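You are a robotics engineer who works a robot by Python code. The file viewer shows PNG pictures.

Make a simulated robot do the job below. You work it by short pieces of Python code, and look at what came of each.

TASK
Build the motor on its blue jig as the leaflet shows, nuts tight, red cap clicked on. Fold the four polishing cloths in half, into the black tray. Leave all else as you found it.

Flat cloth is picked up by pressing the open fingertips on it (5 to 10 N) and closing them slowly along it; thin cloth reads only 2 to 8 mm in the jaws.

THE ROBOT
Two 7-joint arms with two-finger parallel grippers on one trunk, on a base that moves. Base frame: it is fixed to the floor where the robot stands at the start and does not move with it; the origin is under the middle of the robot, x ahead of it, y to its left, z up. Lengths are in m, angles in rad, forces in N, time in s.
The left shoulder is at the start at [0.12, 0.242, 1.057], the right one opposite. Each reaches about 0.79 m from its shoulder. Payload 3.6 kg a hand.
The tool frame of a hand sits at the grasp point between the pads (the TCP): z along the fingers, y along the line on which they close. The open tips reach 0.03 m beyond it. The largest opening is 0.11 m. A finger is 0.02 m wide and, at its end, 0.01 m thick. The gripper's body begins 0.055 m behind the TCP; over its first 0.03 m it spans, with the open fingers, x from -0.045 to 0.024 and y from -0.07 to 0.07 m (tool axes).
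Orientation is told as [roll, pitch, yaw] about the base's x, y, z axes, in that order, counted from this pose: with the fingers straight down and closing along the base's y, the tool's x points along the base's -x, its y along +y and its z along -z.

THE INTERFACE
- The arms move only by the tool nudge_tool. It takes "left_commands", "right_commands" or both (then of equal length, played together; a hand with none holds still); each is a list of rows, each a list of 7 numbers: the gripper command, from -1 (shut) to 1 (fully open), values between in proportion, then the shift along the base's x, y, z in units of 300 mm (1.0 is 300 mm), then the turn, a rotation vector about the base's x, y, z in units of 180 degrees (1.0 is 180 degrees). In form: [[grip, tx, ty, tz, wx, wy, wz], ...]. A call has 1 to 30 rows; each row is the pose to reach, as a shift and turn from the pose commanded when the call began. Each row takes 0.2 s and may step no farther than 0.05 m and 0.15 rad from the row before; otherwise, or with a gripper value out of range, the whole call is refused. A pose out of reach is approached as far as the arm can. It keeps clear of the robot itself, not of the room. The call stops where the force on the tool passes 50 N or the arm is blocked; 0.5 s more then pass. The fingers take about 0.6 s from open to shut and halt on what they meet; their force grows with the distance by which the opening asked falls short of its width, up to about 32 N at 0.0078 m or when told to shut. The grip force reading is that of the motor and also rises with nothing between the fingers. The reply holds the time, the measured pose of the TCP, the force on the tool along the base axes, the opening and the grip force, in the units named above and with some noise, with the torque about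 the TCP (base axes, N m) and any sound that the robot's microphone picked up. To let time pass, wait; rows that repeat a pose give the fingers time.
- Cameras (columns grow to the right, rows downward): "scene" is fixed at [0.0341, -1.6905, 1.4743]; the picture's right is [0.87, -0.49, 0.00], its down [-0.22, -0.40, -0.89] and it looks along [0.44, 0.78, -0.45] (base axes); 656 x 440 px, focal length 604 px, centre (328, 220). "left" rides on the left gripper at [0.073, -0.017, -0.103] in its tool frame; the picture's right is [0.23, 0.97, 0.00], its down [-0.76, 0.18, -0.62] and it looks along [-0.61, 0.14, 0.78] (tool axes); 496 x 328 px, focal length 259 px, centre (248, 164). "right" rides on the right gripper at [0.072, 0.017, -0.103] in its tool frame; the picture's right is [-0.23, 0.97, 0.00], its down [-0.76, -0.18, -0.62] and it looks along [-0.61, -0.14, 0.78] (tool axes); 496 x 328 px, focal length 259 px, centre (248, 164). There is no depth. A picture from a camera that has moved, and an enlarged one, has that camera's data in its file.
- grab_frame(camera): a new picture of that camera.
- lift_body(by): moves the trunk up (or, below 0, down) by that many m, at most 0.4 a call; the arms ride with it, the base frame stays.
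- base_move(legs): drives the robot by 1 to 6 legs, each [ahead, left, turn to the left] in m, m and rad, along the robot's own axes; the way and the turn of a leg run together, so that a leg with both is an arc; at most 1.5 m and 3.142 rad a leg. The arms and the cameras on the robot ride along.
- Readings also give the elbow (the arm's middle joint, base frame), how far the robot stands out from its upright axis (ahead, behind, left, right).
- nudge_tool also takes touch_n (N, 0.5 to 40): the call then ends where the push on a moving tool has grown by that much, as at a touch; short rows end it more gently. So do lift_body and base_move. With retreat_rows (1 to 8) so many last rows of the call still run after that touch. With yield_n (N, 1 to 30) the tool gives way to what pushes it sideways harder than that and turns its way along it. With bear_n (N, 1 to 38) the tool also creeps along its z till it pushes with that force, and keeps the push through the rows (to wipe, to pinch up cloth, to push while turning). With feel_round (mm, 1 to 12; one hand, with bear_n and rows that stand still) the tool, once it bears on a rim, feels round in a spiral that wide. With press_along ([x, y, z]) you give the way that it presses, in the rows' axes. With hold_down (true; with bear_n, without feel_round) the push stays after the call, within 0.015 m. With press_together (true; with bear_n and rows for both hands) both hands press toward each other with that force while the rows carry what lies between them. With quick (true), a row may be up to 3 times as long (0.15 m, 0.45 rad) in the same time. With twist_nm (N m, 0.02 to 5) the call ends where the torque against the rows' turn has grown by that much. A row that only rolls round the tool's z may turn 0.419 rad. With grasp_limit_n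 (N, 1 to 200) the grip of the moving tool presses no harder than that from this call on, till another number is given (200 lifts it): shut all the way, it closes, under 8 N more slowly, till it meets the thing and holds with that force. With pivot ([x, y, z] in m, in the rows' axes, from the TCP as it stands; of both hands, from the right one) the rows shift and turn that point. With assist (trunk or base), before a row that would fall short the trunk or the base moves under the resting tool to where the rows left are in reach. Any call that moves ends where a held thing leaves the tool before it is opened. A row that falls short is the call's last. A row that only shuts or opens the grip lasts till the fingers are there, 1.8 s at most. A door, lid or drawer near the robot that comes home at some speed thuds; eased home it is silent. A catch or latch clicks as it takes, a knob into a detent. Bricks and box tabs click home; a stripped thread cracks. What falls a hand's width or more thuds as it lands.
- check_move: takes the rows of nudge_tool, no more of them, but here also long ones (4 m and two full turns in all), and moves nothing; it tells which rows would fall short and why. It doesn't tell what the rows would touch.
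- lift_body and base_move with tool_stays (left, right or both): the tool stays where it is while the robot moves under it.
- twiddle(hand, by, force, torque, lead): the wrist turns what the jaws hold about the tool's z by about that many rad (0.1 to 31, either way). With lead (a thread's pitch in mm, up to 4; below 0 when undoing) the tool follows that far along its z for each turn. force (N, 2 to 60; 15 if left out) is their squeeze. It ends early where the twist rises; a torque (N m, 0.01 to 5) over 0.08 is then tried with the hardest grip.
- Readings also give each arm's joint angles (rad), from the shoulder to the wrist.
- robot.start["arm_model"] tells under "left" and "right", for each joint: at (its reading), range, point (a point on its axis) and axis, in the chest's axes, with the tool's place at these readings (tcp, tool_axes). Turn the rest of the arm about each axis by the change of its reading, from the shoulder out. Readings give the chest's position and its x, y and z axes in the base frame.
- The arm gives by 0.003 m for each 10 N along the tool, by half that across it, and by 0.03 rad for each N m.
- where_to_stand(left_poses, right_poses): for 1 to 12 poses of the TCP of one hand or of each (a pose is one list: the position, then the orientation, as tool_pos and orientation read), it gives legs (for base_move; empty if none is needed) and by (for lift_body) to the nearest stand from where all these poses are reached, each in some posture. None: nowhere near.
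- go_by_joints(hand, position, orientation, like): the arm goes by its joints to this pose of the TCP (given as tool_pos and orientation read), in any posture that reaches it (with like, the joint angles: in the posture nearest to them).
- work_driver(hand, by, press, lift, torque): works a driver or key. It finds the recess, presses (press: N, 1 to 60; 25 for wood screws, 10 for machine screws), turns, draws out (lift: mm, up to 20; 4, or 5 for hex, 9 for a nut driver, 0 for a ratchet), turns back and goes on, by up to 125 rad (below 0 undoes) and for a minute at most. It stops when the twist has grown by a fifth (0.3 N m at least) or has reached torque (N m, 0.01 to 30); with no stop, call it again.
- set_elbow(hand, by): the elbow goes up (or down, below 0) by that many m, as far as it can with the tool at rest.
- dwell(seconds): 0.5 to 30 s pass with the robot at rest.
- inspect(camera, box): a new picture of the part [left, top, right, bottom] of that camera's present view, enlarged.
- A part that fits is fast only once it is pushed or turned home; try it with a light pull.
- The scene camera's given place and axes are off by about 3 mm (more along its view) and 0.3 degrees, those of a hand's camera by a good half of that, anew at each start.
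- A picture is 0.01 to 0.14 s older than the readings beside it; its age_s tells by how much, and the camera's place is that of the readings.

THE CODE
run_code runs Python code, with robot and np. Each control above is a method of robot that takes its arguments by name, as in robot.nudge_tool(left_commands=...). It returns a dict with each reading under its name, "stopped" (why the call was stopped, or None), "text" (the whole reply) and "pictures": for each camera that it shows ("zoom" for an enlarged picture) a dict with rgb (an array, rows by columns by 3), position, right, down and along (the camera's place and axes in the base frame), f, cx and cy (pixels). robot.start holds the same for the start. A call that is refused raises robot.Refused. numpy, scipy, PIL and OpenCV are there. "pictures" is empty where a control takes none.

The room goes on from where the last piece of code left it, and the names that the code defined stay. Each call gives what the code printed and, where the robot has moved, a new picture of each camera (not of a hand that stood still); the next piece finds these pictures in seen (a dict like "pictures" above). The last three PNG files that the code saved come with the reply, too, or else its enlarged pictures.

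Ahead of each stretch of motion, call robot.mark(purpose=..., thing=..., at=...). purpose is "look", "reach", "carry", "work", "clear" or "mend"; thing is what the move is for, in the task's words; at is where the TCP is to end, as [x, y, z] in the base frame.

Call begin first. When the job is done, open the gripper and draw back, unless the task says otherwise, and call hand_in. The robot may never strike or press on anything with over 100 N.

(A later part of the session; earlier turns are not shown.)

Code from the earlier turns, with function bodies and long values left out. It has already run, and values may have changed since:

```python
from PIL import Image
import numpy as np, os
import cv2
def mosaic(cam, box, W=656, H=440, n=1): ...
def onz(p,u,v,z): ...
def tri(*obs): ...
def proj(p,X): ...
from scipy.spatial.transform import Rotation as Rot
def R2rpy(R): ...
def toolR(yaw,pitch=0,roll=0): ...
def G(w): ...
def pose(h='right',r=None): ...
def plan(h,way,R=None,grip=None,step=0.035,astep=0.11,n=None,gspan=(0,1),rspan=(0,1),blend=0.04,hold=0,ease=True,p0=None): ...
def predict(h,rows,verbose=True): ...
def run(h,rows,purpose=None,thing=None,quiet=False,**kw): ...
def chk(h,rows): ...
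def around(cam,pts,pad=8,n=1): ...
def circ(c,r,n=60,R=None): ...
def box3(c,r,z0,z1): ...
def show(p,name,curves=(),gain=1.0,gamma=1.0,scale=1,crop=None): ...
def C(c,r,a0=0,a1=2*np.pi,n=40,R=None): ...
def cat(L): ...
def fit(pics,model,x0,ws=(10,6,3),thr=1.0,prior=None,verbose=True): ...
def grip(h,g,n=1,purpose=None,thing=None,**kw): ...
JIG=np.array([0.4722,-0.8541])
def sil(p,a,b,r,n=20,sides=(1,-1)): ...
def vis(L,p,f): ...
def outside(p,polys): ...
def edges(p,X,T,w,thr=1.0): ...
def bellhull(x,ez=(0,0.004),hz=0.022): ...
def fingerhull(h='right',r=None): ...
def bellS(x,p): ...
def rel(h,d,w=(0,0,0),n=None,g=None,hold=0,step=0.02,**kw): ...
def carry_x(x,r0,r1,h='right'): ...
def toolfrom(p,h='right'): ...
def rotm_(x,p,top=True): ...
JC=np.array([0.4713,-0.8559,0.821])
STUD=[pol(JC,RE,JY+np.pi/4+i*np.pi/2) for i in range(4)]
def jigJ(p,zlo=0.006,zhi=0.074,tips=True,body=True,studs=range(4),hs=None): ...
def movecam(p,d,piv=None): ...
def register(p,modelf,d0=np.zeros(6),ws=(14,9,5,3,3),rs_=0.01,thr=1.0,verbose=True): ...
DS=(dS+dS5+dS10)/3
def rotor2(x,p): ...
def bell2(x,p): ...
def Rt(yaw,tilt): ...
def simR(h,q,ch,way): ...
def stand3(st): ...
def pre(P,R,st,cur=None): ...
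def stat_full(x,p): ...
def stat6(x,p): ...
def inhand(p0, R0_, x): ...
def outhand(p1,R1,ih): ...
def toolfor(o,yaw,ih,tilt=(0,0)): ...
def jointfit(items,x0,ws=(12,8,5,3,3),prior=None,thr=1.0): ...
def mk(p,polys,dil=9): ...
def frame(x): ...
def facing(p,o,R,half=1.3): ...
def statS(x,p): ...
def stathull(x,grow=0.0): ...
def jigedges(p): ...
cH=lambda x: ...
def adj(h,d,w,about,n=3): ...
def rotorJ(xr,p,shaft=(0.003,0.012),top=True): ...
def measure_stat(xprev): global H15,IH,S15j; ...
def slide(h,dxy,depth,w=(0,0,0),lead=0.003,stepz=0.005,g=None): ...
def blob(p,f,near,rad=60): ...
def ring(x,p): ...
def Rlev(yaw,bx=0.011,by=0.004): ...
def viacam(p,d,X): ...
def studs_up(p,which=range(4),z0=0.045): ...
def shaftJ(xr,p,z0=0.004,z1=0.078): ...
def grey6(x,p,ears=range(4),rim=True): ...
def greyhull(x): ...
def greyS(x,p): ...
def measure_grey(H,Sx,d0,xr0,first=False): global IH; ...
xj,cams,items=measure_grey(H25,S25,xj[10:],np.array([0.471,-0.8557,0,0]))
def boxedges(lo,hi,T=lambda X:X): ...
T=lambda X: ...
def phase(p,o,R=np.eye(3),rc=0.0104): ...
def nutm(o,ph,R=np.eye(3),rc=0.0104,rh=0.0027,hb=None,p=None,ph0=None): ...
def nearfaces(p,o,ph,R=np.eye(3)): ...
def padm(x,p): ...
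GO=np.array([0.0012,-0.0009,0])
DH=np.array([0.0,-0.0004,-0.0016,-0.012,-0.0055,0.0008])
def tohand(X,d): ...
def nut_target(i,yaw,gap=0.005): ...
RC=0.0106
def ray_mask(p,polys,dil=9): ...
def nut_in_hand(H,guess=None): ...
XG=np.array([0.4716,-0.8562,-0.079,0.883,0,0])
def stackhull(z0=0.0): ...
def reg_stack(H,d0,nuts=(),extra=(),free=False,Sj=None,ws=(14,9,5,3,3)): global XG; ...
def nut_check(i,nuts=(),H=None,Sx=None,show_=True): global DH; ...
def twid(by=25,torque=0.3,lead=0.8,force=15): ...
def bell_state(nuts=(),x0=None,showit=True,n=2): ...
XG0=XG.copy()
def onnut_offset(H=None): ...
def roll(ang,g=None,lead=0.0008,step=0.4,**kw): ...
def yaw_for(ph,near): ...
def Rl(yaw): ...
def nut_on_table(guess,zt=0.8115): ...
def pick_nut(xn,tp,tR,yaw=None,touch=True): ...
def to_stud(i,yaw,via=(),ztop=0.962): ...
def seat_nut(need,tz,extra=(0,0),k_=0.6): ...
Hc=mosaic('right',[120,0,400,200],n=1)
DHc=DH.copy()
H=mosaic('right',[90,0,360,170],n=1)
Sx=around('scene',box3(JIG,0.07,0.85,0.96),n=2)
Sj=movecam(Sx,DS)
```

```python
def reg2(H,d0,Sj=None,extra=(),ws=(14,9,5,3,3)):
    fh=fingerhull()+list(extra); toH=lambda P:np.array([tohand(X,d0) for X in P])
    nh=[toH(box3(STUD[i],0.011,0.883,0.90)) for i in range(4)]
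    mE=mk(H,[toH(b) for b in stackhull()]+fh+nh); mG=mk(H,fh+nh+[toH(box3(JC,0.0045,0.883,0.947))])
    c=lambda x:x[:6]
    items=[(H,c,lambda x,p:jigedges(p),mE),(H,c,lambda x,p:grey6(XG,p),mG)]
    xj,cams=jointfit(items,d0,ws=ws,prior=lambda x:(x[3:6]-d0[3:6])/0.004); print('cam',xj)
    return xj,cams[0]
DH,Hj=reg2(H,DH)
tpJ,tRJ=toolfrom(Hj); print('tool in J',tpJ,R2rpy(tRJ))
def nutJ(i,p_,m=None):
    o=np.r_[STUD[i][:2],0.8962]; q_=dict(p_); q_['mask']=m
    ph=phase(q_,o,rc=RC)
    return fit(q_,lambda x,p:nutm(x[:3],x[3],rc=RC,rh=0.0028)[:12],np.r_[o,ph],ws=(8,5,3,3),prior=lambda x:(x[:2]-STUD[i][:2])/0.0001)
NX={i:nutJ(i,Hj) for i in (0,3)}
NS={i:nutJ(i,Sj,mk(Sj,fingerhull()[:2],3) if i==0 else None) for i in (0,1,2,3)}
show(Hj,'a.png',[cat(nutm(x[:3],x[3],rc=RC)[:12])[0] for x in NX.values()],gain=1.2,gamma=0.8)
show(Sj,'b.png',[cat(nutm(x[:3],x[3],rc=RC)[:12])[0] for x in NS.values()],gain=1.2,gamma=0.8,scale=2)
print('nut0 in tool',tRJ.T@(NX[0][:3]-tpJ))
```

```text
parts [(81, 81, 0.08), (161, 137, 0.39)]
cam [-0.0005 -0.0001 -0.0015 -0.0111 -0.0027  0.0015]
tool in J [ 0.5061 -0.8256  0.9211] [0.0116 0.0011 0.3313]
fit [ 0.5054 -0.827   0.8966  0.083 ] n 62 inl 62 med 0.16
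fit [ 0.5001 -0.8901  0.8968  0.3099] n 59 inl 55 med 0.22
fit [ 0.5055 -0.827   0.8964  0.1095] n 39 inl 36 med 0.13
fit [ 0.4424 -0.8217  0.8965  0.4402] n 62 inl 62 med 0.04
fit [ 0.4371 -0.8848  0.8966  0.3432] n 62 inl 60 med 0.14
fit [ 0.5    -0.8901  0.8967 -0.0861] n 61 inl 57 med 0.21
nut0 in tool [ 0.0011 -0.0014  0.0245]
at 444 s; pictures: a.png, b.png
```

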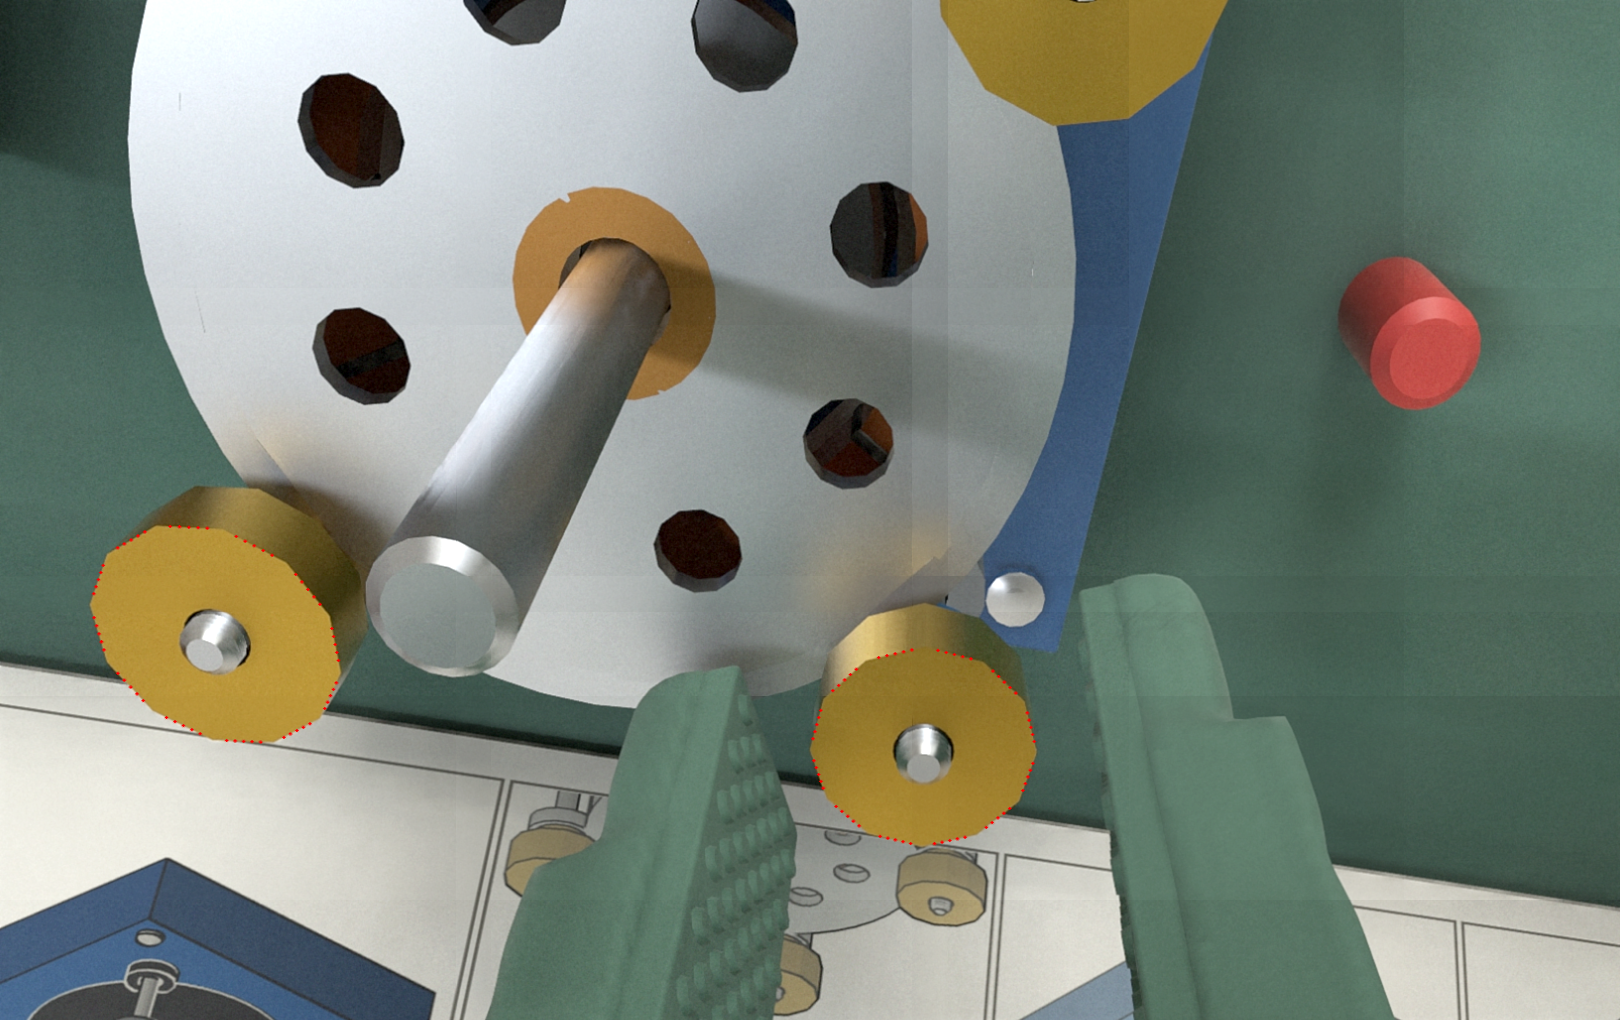

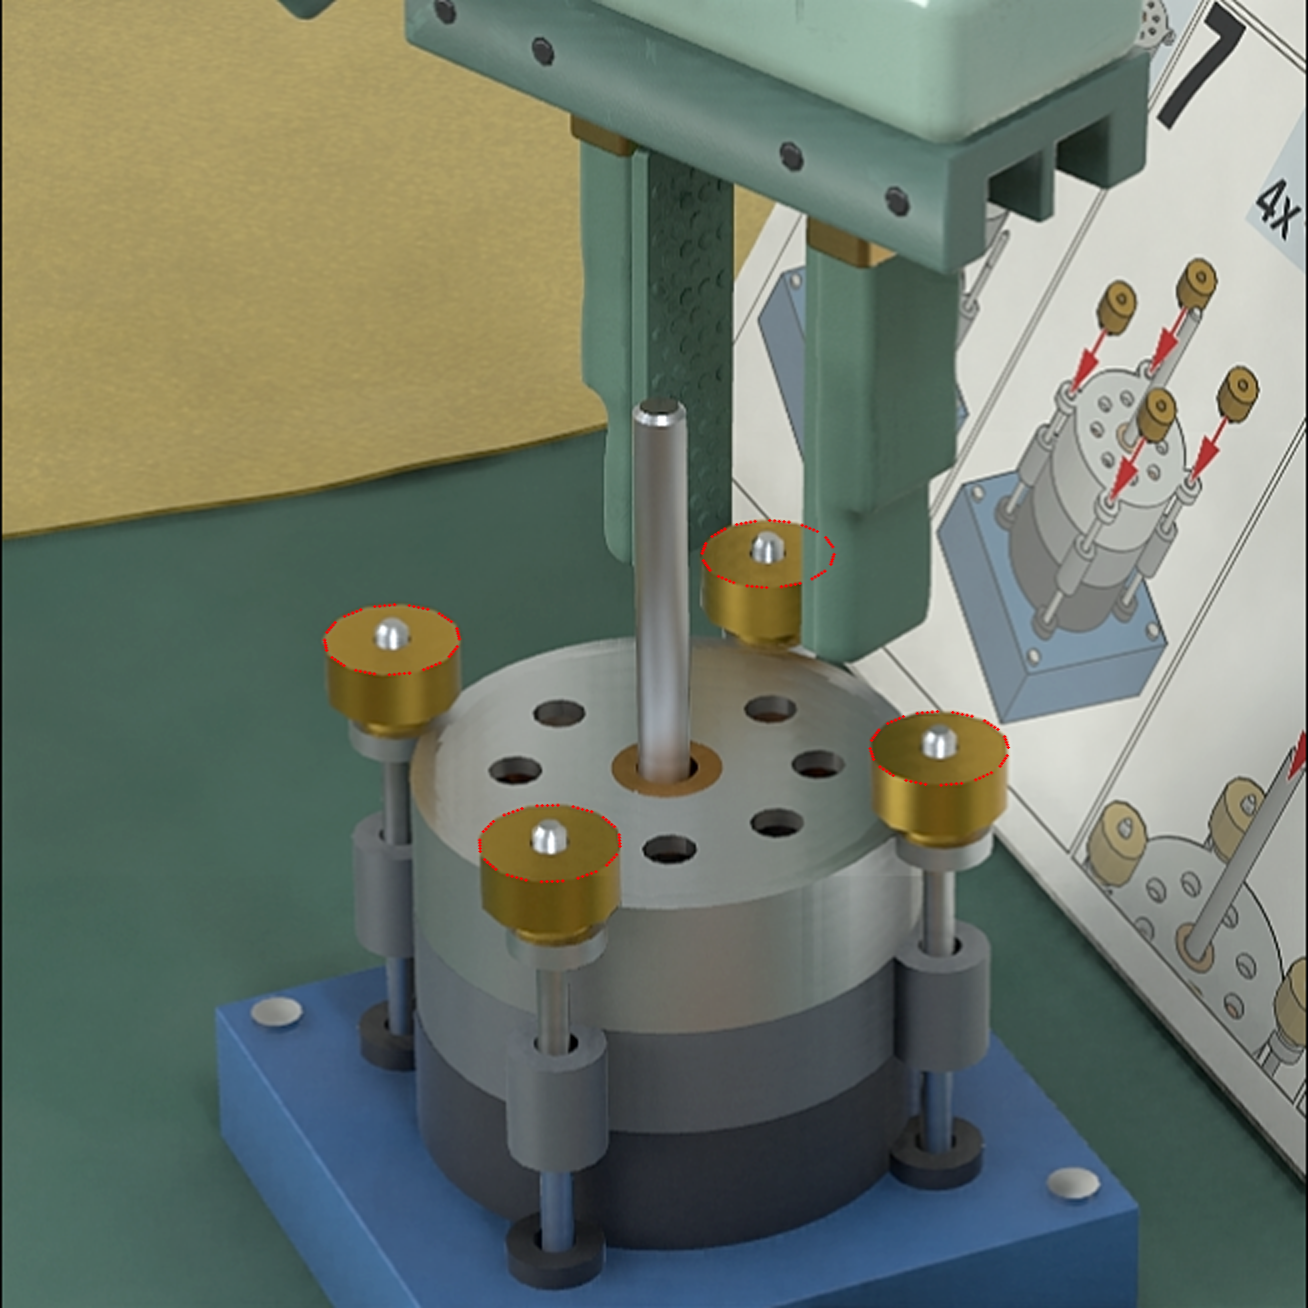

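```python
yw=yaw_for(NS[1][3],0.3); Rt=Rot.from_rotvec(-DH[3:6]*[1,1,0]).as_matrix()@toolR(yw)
Pn=tohand(np.r_[STUD[1][:2],0.8965],DH)-Rt@(GO+[0,0,0.0215]); p,R=pose(); print(yw,Pn)
zt=0.942
arc=[[JC[0]+0.052*np.cos(a),JC[1]+0.052*np.sin(a),zt] for a in (1.15,1.85)]
rows=plan('right',[[p[0],p[1],zt]]+arc+[[Pn[0],Pn[1],zt]],Rt,blend=0.008,step=0.016,rspan=(0.2,0.9))
P_=p+np.array([r_[1:4] for r_ in rows])*.3; print(np.c_[np.linalg.norm(P_[:,:2]-JC[:2],axis=1),P_[:,2]].round(4).T)
predict('right',rows)
if chk('right',rows): run('right',rows,'reach','nut')
H=mosaic('right',[90,30,360,210],n=1); H['cam']='H'
DH,Hj=reg2(H,DH); tpJ,tRJ=toolfrom(Hj); x1=nutJ(1,Hj); print('tool in J',tpJ,R2rpy(tRJ),'nut in tool',tRJ.T@(x1[:3]-tpJ))
show(Hj,'a.png',[cat(nutm(x1[:3],x1[3],rc=RC)[:12]+grey6(XG,Hj))[0]],gain=1.2,gamma=0.8,scale=0.7)
```

```text
0.17843225372306193 [ 0.4441 -0.8209  0.9199]
[[0.047  0.047  0.0492 0.0498 0.0491 0.0499 0.0458 0.0443]
 [0.9285 0.9397 0.942  0.942  0.942  0.942  0.942  0.942 ]]
pred q [ 0.26  2.1  -1.12  2.12  1.88 -0.63  0.7 ] True end (np.float64(0.176), 'body', np.float64(0.432), 'box') arm 0.234 worst 0.107 elbow [-0.05  0.14  1.38]
check: every row is in reach
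t 446.4 stopped None | pos [ 0.4438 -0.822   0.9418] uv [0.0735 0.2316 0.9418] ori [0.01  0.004 0.176] F [-0.3, 0.0, -0.1] M [0.0, -0.04, -0.01] w 0.0308 gf 0.0
   q [ 0.257  2.101 -1.115  2.114  1.885 -0.627  0.702] elbow [-0.051  0.139  1.377] chest [-0.0037 -0.4866  1.2427] base [-0.0342, -0.509, 0.622]
    ["right joints allow a turn about the tool's z of: [3.316, -3.84]"]
parts [(276, 273, 0.15), (109, 69, 0.74)]
cam [ 0.      0.0001 -0.0018 -0.0095 -0.005   0.0012]
fit [ 0.4424 -0.8218  0.8963  0.4537] n 62 inl 62 med 0.15
tool in J [ 0.4428 -0.821   0.9398] [0.0011 0.0003 0.1778] nut in tool [ 0.0005 -0.0007  0.0435]
at 446 s; pictures: scene, right, a.png
```

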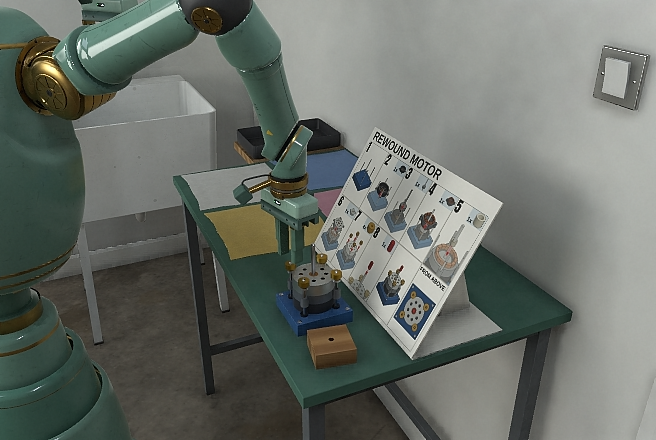

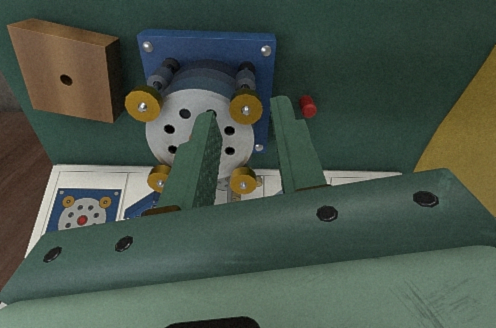

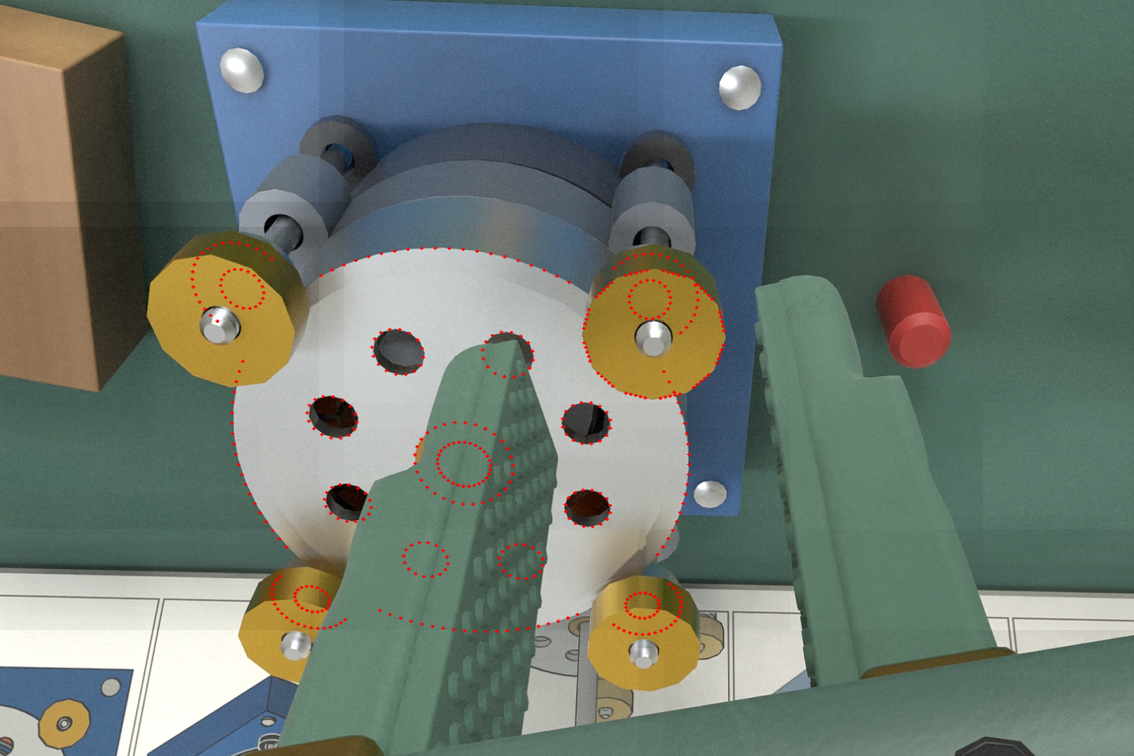

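```python
d=x1[:3]-(tpJ+tRJ@(GO+[0,0,0.0215])); print(d)
run('right',slide('right',d[:2],-d[2],lead=0.006,stepz=0.008),'reach','nut')
r=twid(6)
xb=bell_state((0,1,2,3),XG0)
```

```text
[ 0.0006  0.0004 -0.022 ]
t 447.6 stopped None | pos [ 0.4447 -0.8212  0.9198] uv [0.0744 0.2325 0.9198] ori [0.01  0.006 0.176] F [-0.3, -0.1, 0.1] M [0.0, -0.04, -0.01] w 0.0308 gf 0.1
   q [ 0.218  2.037 -1.108  2.08   1.803 -0.604  0.754] elbow [-0.04   0.138  1.359] chest [-0.0036 -0.4865  1.2427] base [-0.0342, -0.509, 0.622]
    ["right joints allow a turn about the tool's z of: [3.316, -3.84]"]
t 471.9 stopped the twist at the wrist rose to the torque asked for | pos [ 0.4437 -0.8209  0.9195] uv [0.0733 0.2327 0.9195] ori [ 0.007  0.012 -1.093] F [-0.3, 0.0, 0.2] M [-0.01, -0.03, -0.01] w 0.0308 gf 0.0
   q [-0.084  2.129 -0.967  2.087  1.888 -0.372  1.904] elbow [-0.015  0.176  1.38 ] chest [-0.0037 -0.4865  1.2427] base [-0.0342, -0.509, 0.622]
    ['fingers rolled: 4.433', 'strokes: 6', 'stopped: the twist at the wrist rose to the torque asked for']
fit [ 0.4717 -0.8563 -0.077   0.8833 -0.0043  0.003 ] n 114 inl 113 med 0.25
ear heights over level seat, mm (BL,FL,FR,BR): [-0.33 -0.17  0.12 -0.05]
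at 472 s; pictures: scene, right, b.png
```

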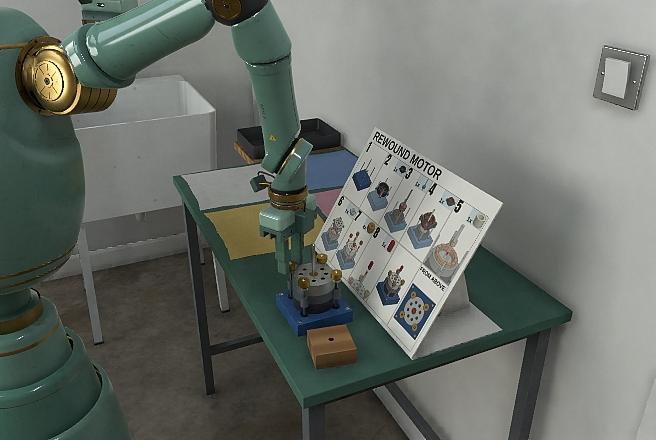

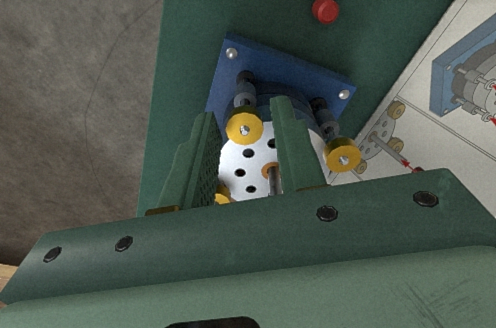

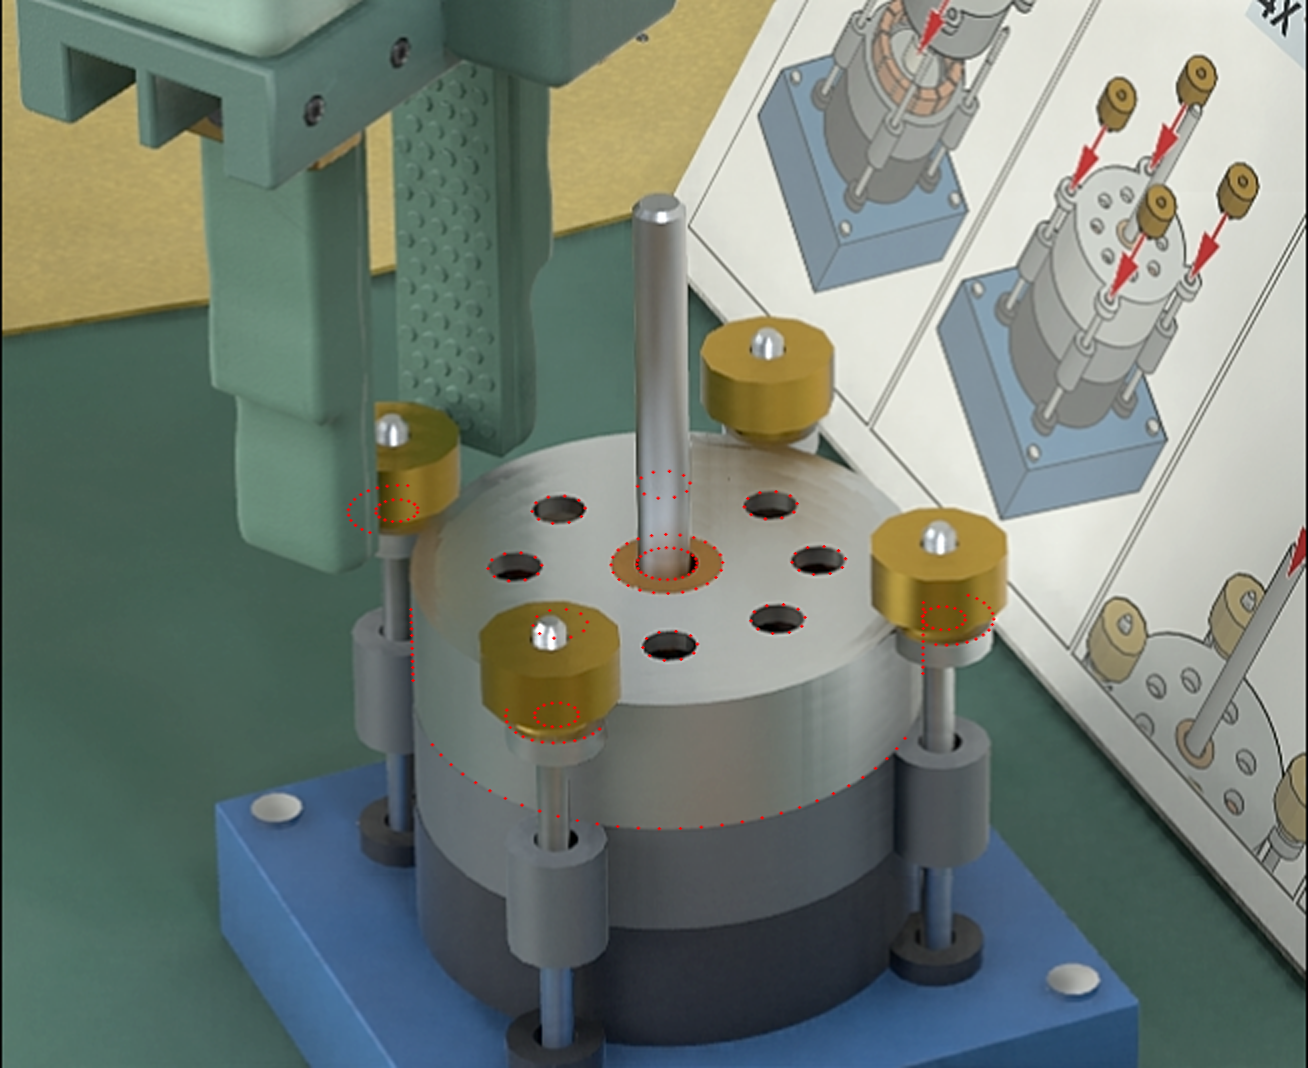

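```python
H2=mosaic('right',[190,0,380,190],n=1); H2['cam']='H'
DH2,Hj2=reg2(H2,DH)
Hj1=movecam(Hc,DHc); Hj1['mask']=None; Hj2=dict(Hj2); Hj2['mask']=None; Hj3=dict(Hj); Hj3['mask']=mk(Hj3,[],1) 
def capm(x,p,R=np.eye(3)):
    o=np.array(x[:3]); r,rt,h,ch=x[3],x[4],x[5],x[6]; z=R[:,2]
    v=p['position']-o; a=np.arctan2(v@R[:,1],v@R[:,0])
    return [C(o,rt,n=30,R=R),C(o-z*ch,r,n=30,R=R)]+sil(p,o-z*(ch+0.002),o-z*(h-0.002),r,12)+[C(o-z*h,r,a-1.2,a+1.2,14,R=R)]
def redc(p):
    im=p['rgb'].astype(float); m=((im[...,0]>1.7*im[...,1])&(im[...,0]>1.7*im[...,2])&(im[...,0]>40)).astype(np.uint8)
    n,lab,stt,cen=cv2.connectedComponentsWithStats(m); g=proj(p,[0.487,-0.763,0.808]); i=min([i for i in range(1,n) if stt[i,4]>1500],key=lambda i:np.linalg.norm(cen[i]-g)); return (p,cen[i][0]+.5,cen[i][1]+.5)
c0,e=tri(redc(Hj1),redc(Hj2),redc(Hj3)); print(c0,e)
xc=fit([Hj1,Hj2,Hj3],capm,np.r_[c0[:2],c0[2]+0.0105,0.007,0.005,0.021,0.002],ws=(10,6,4,3,3))
ims=[]
for p_ in (Hj1,Hj2,Hj3):
    c=proj(p_,c0).astype(int); show(p_,'t.png',[cat(capm(xc,p_))[0]],gain=1.2,gamma=0.8,scale=2,crop=(2*c[0]-220,max(0,2*c[1]-220),2*c[0]+220,max(0,2*c[1]-220)+440)); t_=np.array(Image.open('t.png')); o=np.zeros((440,440,3),np.uint8); o[:t_.shape[0],:t_.shape[1]]=t_; ims.append(o)
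Image.fromarray(np.hstack(ims)).save('a.png')
import os; os.remove('t.png')
Sx=around('scene',box3(JC,0.012,0.885,0.95),n=3); Sx['cam']='S'; Sj=movecam(Sx,DS)
def shm(x,p):
    o=np.array(x[:3]); ax=np.array([x[3],x[4],1.]); ax/=np.linalg.norm(ax)
    return [C(o,0.003,n=20)]+sil(p,o-ax*0.003,o-ax*0.055,0.004,30)
Hh=dict(Hj1); Hh['mask']=None
xs=fit([Sj,Hh],shm,[0.4714,-0.8558,0.946,0,0],ws=(8,5,3,3))
show(Sj,'b.png',[cat(shm(xs,Sj))[0]],gain=1.2,gamma=0.8,scale=2)
```

```text
parts [(218, 209, 0.18), (65, 41, 0.69)]
cam [ 0.0009 -0.0019 -0.0019 -0.0027 -0.0043  0.0041]
[ 0.4867 -0.7634  0.8075] [0.0003, 0.0005, 0.0003]
fit [ 0.4869 -0.7635  0.8182  0.007   0.005   0.0223  0.0022] n 247 inl 169 med 0.50
fit [ 0.4713 -0.856   0.9466  0.0037  0.0007] n 151 inl 135 med 0.28
at 472 s; pictures: a.png, b.png
```

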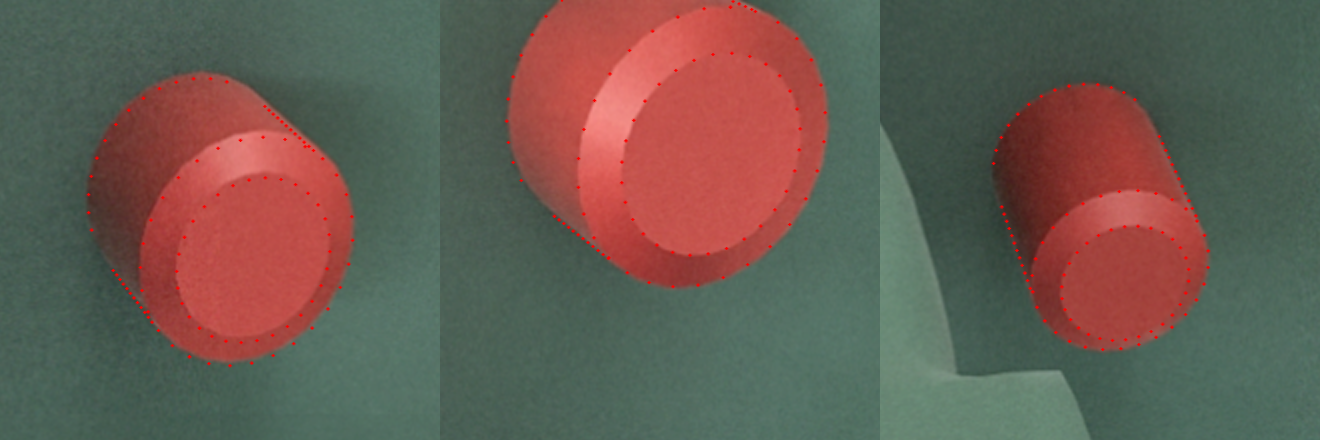

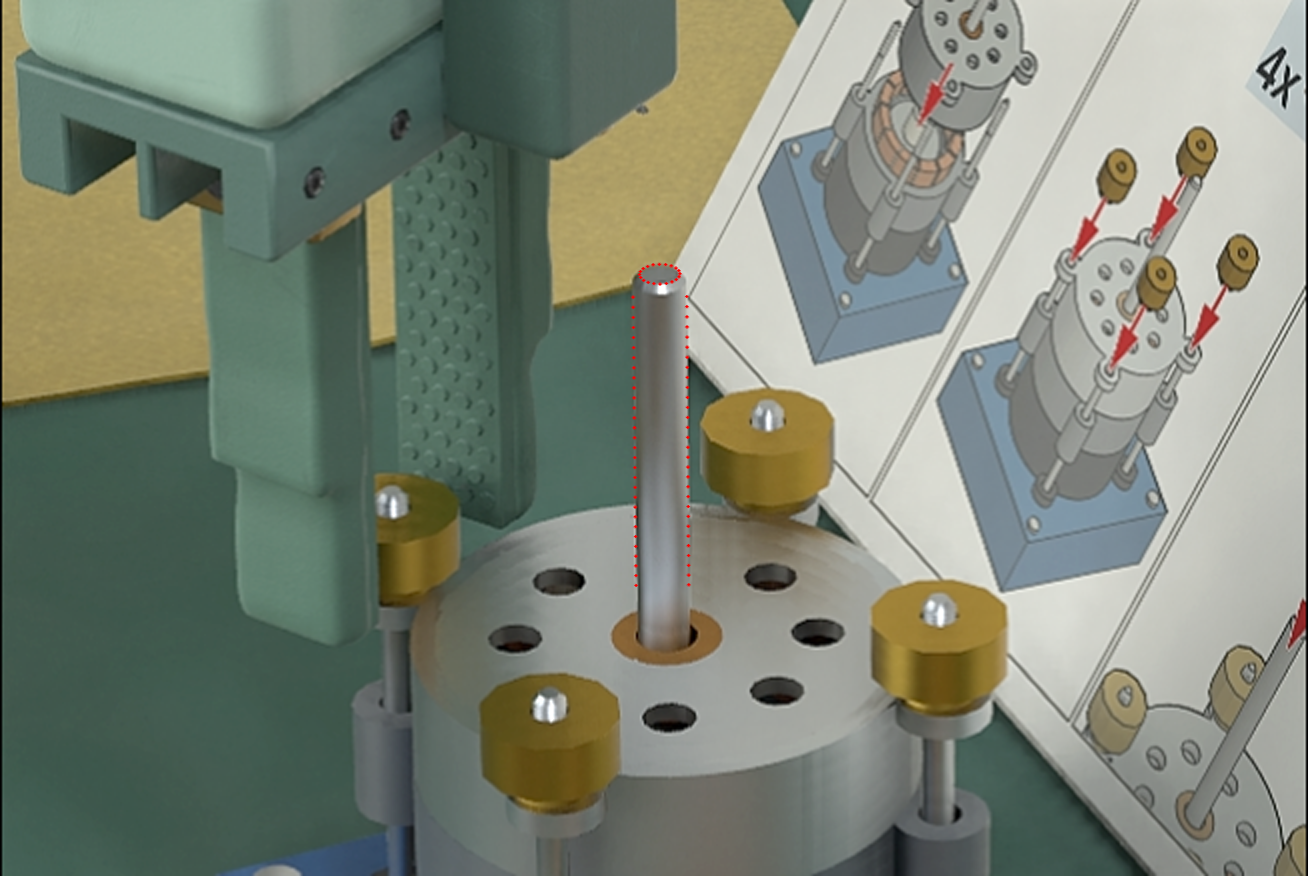

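```python
CAP=xc[:3].copy(); SH=xs[:3].copy(); HC=0.022; CZ=0.014
Rt=Rot.from_rotvec(-DH2[3:6]*[1,1,0]).as_matrix()@toolR(-1.75)
Pc=tohand(CAP,DH2)-Rt@(GO+[0,0,CZ]); p,R=pose(); print(Pc)
rows=plan('right',[[p[0],p[1],0.944],[Pc[0],Pc[1],0.944],Pc+[0,0,0.026]],Rt,grip=G(0.028),blend=0.014,step=0.022,rspan=(0.15,0.6),astep=0.145)
print(len(rows)); predict('right',rows)
P_=p+np.array([r_[1:4] for r_ in rows])*.3; print(P_.round(3))
if chk('right',rows): run('right',rows,'reach','red cap')
A=around('right',box3(CAP,0.014,0.795,0.82),n=2); A['mask']=mk(A,fingerhull()[:2],5)
c=redc(A); g=onz(A,c[1],c[2],0.8095)
xa=fit(A,lambda x,p:capm(np.r_[x,0.007,0.005,HC,0.002],p),np.r_[g[:2],0.820],ws=(10,6,4,3,3),prior=lambda x:np.array([(x[2]-0.8201)/0.0005]))
show(A,'a.png',[cat(capm(np.r_[xa,0.007,0.005,HC,0.002],A))[0]],gain=1.2,gamma=0.8)
tp,tR=toolfrom(A); print('cap in tool',tR.T@(xa-tp))
```

```text
[ 0.4869 -0.7628  0.8342]
12
pred q [-0.78  2.22 -0.41  1.91  2.02 -0.19  2.61] True end (np.float64(0.07), 'body', np.float64(0.368), 'body') arm 0.161 worst 0.070 elbow [0.06 0.26 1.33]
[[ 0.444 -0.821  0.926]
 [ 0.445 -0.82   0.939]
 [ 0.453 -0.808  0.944]
 [ 0.463 -0.795  0.944]
 [ 0.473 -0.782  0.944]
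 [ 0.483 -0.768  0.943]
 [ 0.487 -0.763  0.929]
 [ 0.487 -0.763  0.913]
 [ 0.487 -0.763  0.896]
 [ 0.487 -0.763  0.88 ]
 [ 0.487 -0.763  0.867]
 [ 0.487 -0.763  0.86 ]]
check: every row is in reach
t 474.7 stopped None | pos [ 0.4864 -0.7627  0.8602] uv [0.1113 0.2941 0.8602] ori [-0.005  0.006 -1.751] F [-0.2, 0.0, 0.1] M [-0.01, -0.04, 0.0] w 0.0278 gf 0.1
   q [-0.784  2.217 -0.417  1.906  2.035 -0.183  2.588] elbow [0.056 0.264 1.333] chest [-0.0036 -0.4864  1.2427] base [-0.0342, -0.509, 0.622]
    ["right joints allow a turn about the tool's z of: [1.222, -5.934]"]
fit [ 0.4865 -0.762   0.8218] n 99 inl 80 med 0.38
cap in tool [-0.0004  0.0009  0.0383]
at 475 s; pictures: scene, right, a.png
```

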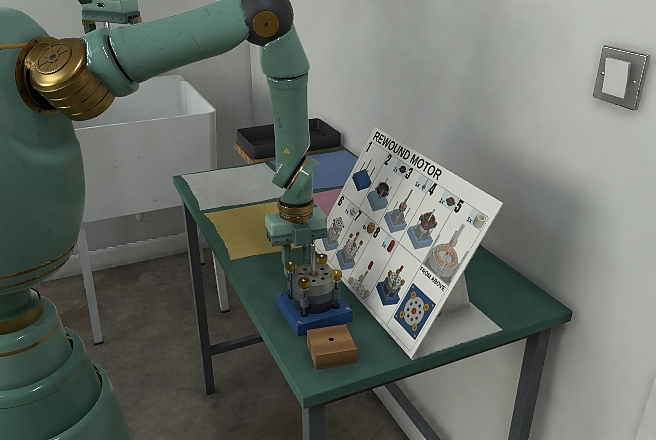

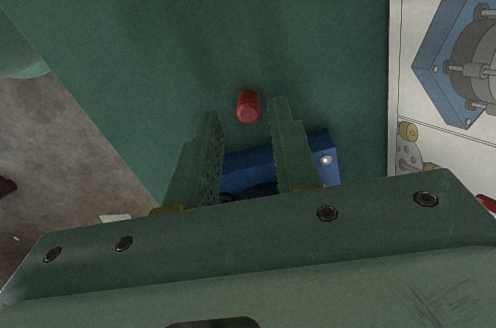

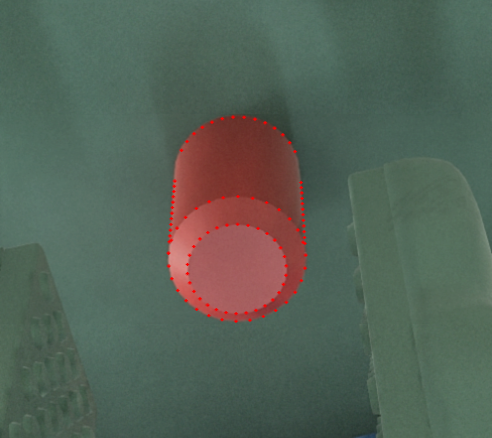

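```python
o_,d_=A['position'],xa-A['position']; xa2=o_+d_*(0.8208-o_[2])/d_[2]
d=xa2-(tp+tR@(GO+[0,0,CZ])); print(d)
r=run('right',slide('right',d[:2],-d[2],lead=0.006,stepz=0.007,g=G(0.024)),'reach','red cap',touch_n=4)
if not r['stopped']:
    grip('right',-1.0)
    A=mosaic('right',[205,85,290,165],n=2); A['mask']=mk(A,fingerhull()[:2],3); tp,tR=toolfrom(A); Rn=tR@np.diag([1,-1,-1.])
    def capT(x,p,tp,tR): return capm(np.r_[tp+tR@x[:3],0.007,0.005,HC,0.002],p,Rot.from_rotvec(tR@[0,x[3],0]).as_matrix()@tR@np.diag([1,-1,-1.]))
    xh=fit(A,lambda x,p:capT(x,p,tp,tR),np.r_[GO[:2],CZ,0],ws=(14,10,6,4,3,3),prior=lambda x:np.array([x[3]/0.02,(x[2]-CZ)/0.001]))
    show(A,'a.png',[cat(capT(xh,A,tp,tR))[0]],gain=1.3,gamma=0.7,scale=1.5)
```

```text
[ 0.0011 -0.0022 -0.0254]
t 476.3 stopped None | pos [ 0.488  -0.766   0.8344] uv [0.1131 0.291  0.8344] ori [-0.005  0.004 -1.751] F [-0.2, 0.0, 0.1] M [0.0, -0.03, 0.0] w 0.0237 gf 0.0
   q [-0.916  2.197 -0.337  1.841  2.014 -0.147  2.594] elbow [0.064 0.269 1.309] chest [-0.0035 -0.4864  1.2427] base [-0.0342, -0.509, 0.622]
    ["right joints allow a turn about the tool's z of: [1.222, -5.934]"]
t 476.8 stopped None | pos [ 0.4879 -0.7658  0.8344] uv [0.113  0.2912 0.8344] ori [-0.007  0.003 -1.751] F [-0.8, 0.5, 0.9] M [0.02, -0.03, 0.0] w 0.0126 gf 31.8
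   q [-0.918  2.197 -0.335  1.84   2.016 -0.148  2.594] elbow [0.064 0.269 1.309] chest [-0.0038 -0.4864  1.2427] base [-0.0342, -0.509, 0.622]
    ["right joints allow a turn about the tool's z of: [1.222, -5.934]"]
fit [ 0.0017 -0.0008  0.0131  0.0106] n 43 inl 38 med 0.19
at 477 s; pictures: scene, right, a.png
```

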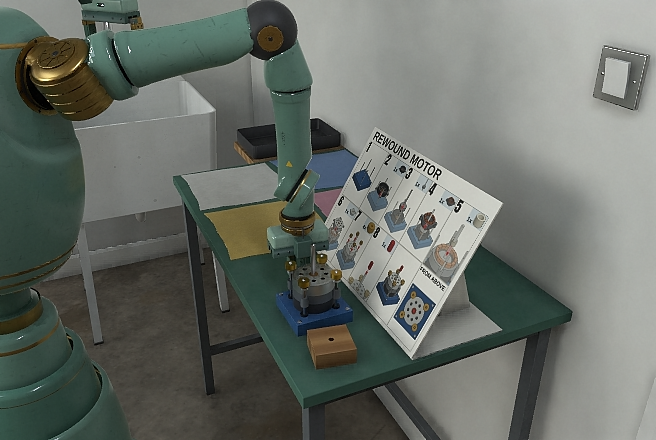

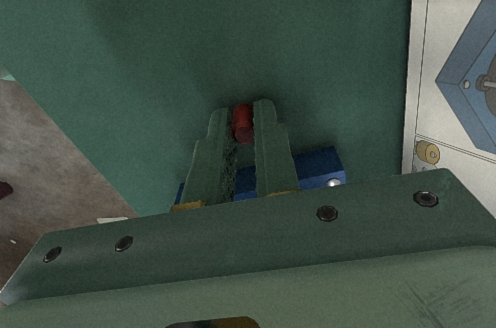

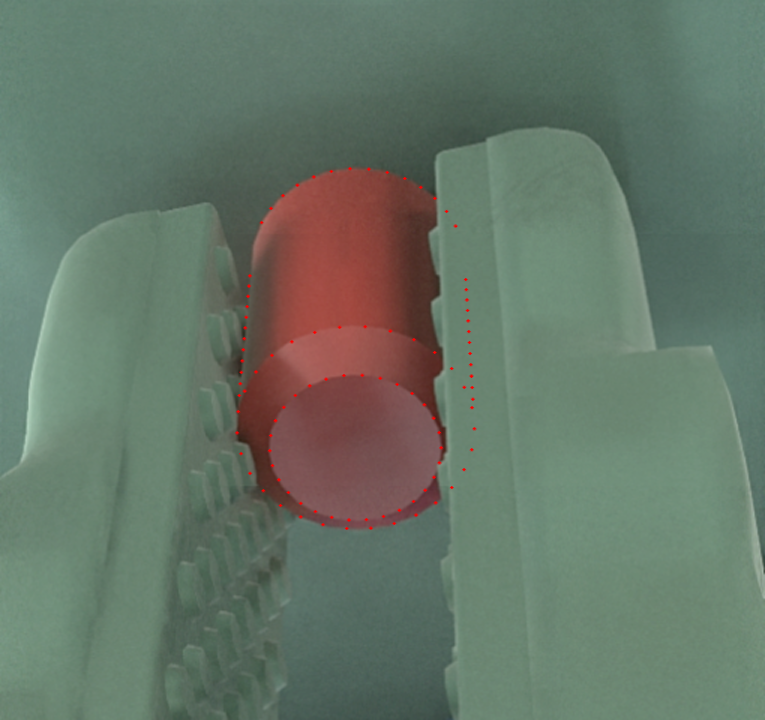

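```python
Rt=Rot.from_rotvec(-DH2[3:6]*[1,1,0]).as_matrix()@toolR(-1.75)
Pt=tohand(SH+[0,0,0.005],DH2)-Rt@(xh[:3]+[0,0,HC]); p,R=pose(); print(Pt)
rows=plan('right',[[p[0],p[1]+0.002,1.004],[Pt[0],Pt[1],1.004],Pt],Rt,blend=0.03,step=0.028)
print(len(rows)); predict('right',rows)
P_=p+np.array([r_[1:4] for r_ in rows])*.3; print(P_.round(3))
if chk('right',rows): run('right',rows,'carry','red cap')
def cap_check():
    global DH2
    H=mosaic('right',[170,20,330,170],n=2); H['cam']='H'; tp,tR=toolfrom(H); A=dict(H); A['mask']=mk(A,fingerhull()[:2],3)
    x=fit(A,lambda x,p:capT(x,p,tp,tR),xh,ws=(8,6,4,3,3),prior=lambda x:np.array([x[3]/0.02,(x[2]-xh[2])/0.0005]))
    top=tp+tR@x[:3]; ax=Rot.from_rotvec(tR@[0,x[3],0]).as_matrix()@tR[:,2]
    DH2,Hj=reg2(H,DH2,extra=[box3(top,0.008,top[2]-HC,top[2])])
    topJ=viacam(H,DH2,top); botJ=viacam(H,DH2,top+ax*HC); print('cap in tool',x,'need',SH-botJ,'axis',(topJ-botJ)/HC)
    Sx=around('scene',box3(JC,0.012,0.93,0.98),n=3); Sx['cam']='S'; Sj=movecam(Sx,DS)
    show(Hj,'a.png',[cat(jigedges(0)+grey6(XG,Hj)+shm(xs,Hj))[0],(np.array([viacam(H,DH2,X) for X in cat(capT(x,H,tp,tR))[0]]),2)],gain=1.2,gamma=0.8)
    c=proj(Sj,botJ)*3; show(Sj,'b.png',[cat(shm(xs,Sj))[0],(circ(botJ,0.007,40),2),(circ(topJ,0.005,40),2)],gain=1.3,gamma=0.8,scale=3,crop=(max(0,int(c[0])-300),max(0,int(c[1])-350),int(c[0])+300,int(c[1])+250))
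    return SH-botJ,(topJ-botJ)/HC,x
need,axJ,xh2=cap_check()
```

```text
[ 0.4714 -0.8562  0.9886]
12
pred q [ 0.15  2.25 -1.07  2.    2.36 -0.63  2.18] True end (np.float64(0.14), 'body', np.float64(0.376), 'body') arm 0.231 worst 0.061 elbow [-0.06  0.17  1.42]
[[ 0.488 -0.766  0.845]
 [ 0.488 -0.765  0.865]
 [ 0.488 -0.765  0.89 ]
 [ 0.488 -0.765  0.916]
 [ 0.488 -0.765  0.941]
 [ 0.488 -0.764  0.967]
 [ 0.487 -0.768  0.992]
 [ 0.483 -0.788  1.004]
 [ 0.479 -0.813  1.004]
 [ 0.475 -0.838  1.004]
 [ 0.471 -0.856  0.999]
 [ 0.471 -0.856  0.989]]
check: every row is in reach
t 479.6 stopped None | pos [ 0.4714 -0.8562  0.9884] uv [0.1038 0.1997 0.9884] ori [ 0.     0.002 -1.753] F [-0.4, 0.0, 0.3] M [0.01, -0.05, 0.0] w 0.0126 gf 32.1
   q [ 0.147  2.253 -1.072  2.002  2.356 -0.614  2.175] elbow [-0.057  0.167  1.418] chest [-0.0034 -0.4861  1.243 ] base [-0.0342, -0.509, 0.622]
    ["right joints allow a turn about the tool's z of: [1.222, -5.76]"]
fit [ 0.0016 -0.0009  0.0133  0.007 ] n 44 inl 41 med 0.24
parts [(97, 82, 0.22), (191, 146, 0.44)]
cam [-0.     -0.0035 -0.0008 -0.0128 -0.0053  0.0028]
cap in tool [ 0.0016 -0.0009  0.0133  0.007 ] need [ 0.0015 -0.0002 -0.0055] axis [-0.0057  0.0039  1.    ]
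at 480 s; pictures: scene, right, a.png, b.png
```

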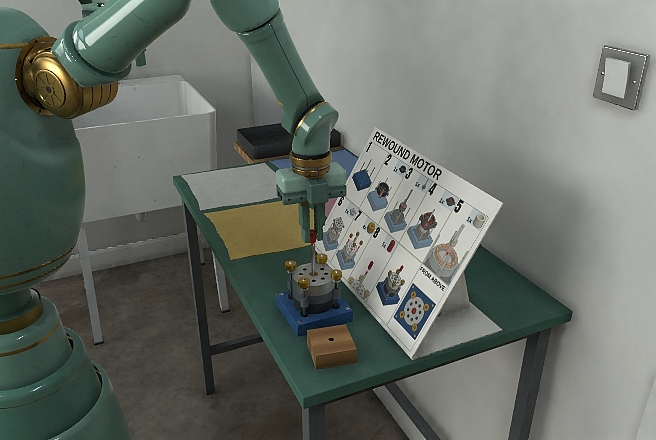

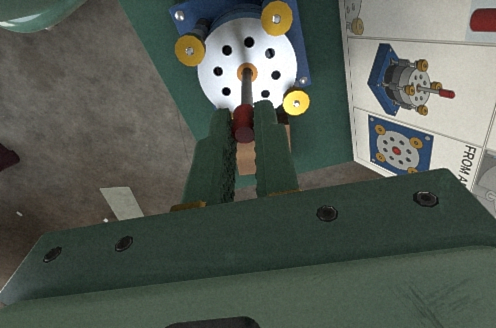

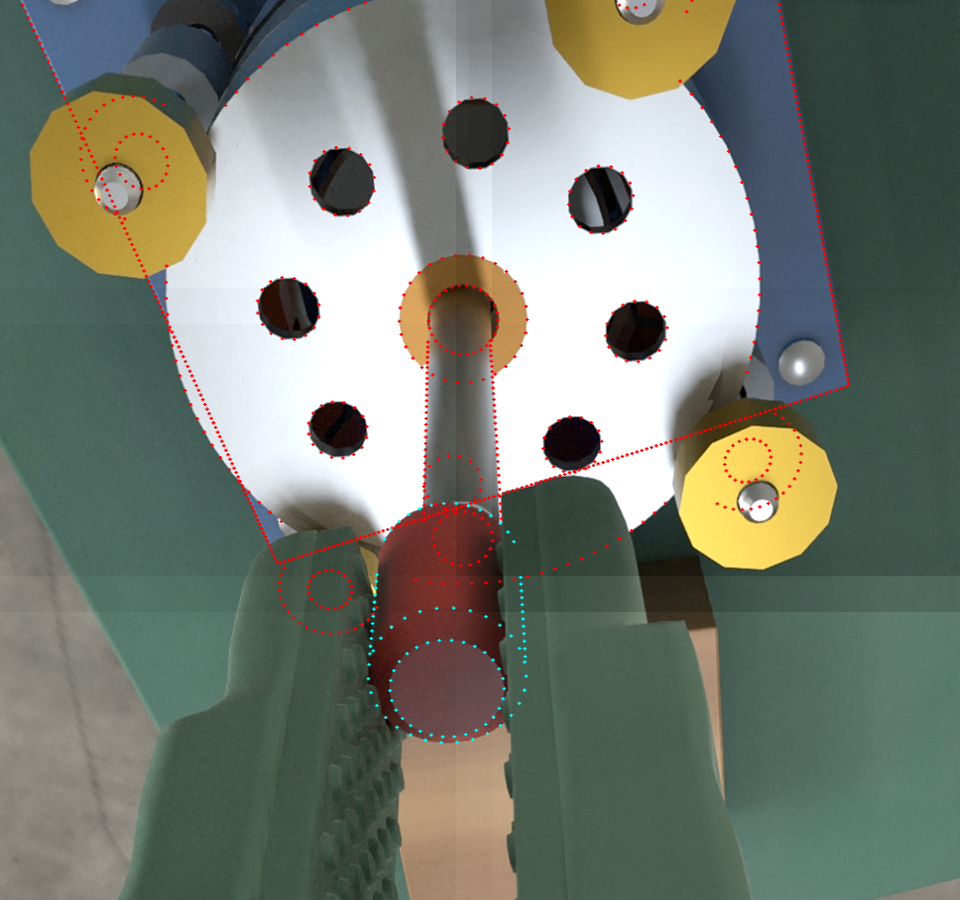

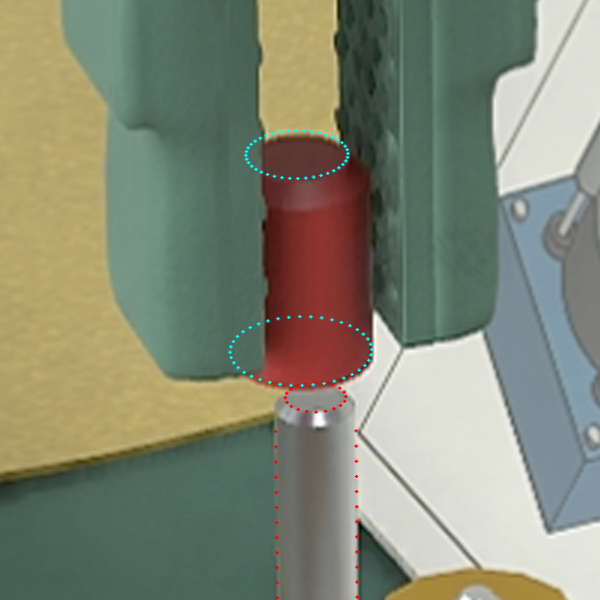

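```python
z0=pose()[0][2]; zs=[0.001,0.002,0.0045,0.007,0.010,0.013,0.016,0.018,0.020,0.022,0.024,0.026]
rows=[[-1,need[0]*min(1,z/0.002)/.3,need[1]*min(1,z/0.002)/.3,-z/.3,0,0,0] for z in zs]
r=run('right',rows,'carry','red cap',touch_n=4); print('past top',z0-pose()[0][2]+need[2])
Sx=around('scene',box3(JC,0.012,0.92,0.97),n=2); show(Sx,'b.png',gain=1.3,gamma=0.8,scale=1.5)
```

```text
t 482.3 stopped stopped in row 11 (right hand): the force on the tool changed by as much as was asked; the commanded pose now lies on the row's line, as far along as the tool got | pos [ 0.4729 -0.8558  0.9683] uv [0.1052 0.2003 0.9683] ori [ 0.     0.002 -1.753] F [-0.4, -0.1, 1.1] M [0.0, -0.03, 0.0] w 0.0126 gf 31.9
   q [ 0.096  2.204 -1.056  1.981  2.307 -0.567  2.196] elbow [-0.044  0.166  1.405] chest [-0.0039 -0.4863  1.243 ] base [-0.0342, -0.509, 0.622]
    ["right joints allow a turn about the tool's z of: [1.222, -5.585]", "stopped in row 11 (right hand): the force on the tool changed by as much as was asked; the commanded pose now lies on the row's line, as far along as the tool got"]
past top 0.0145512049818185
at 482 s; pictures: scene, right, b.png
```

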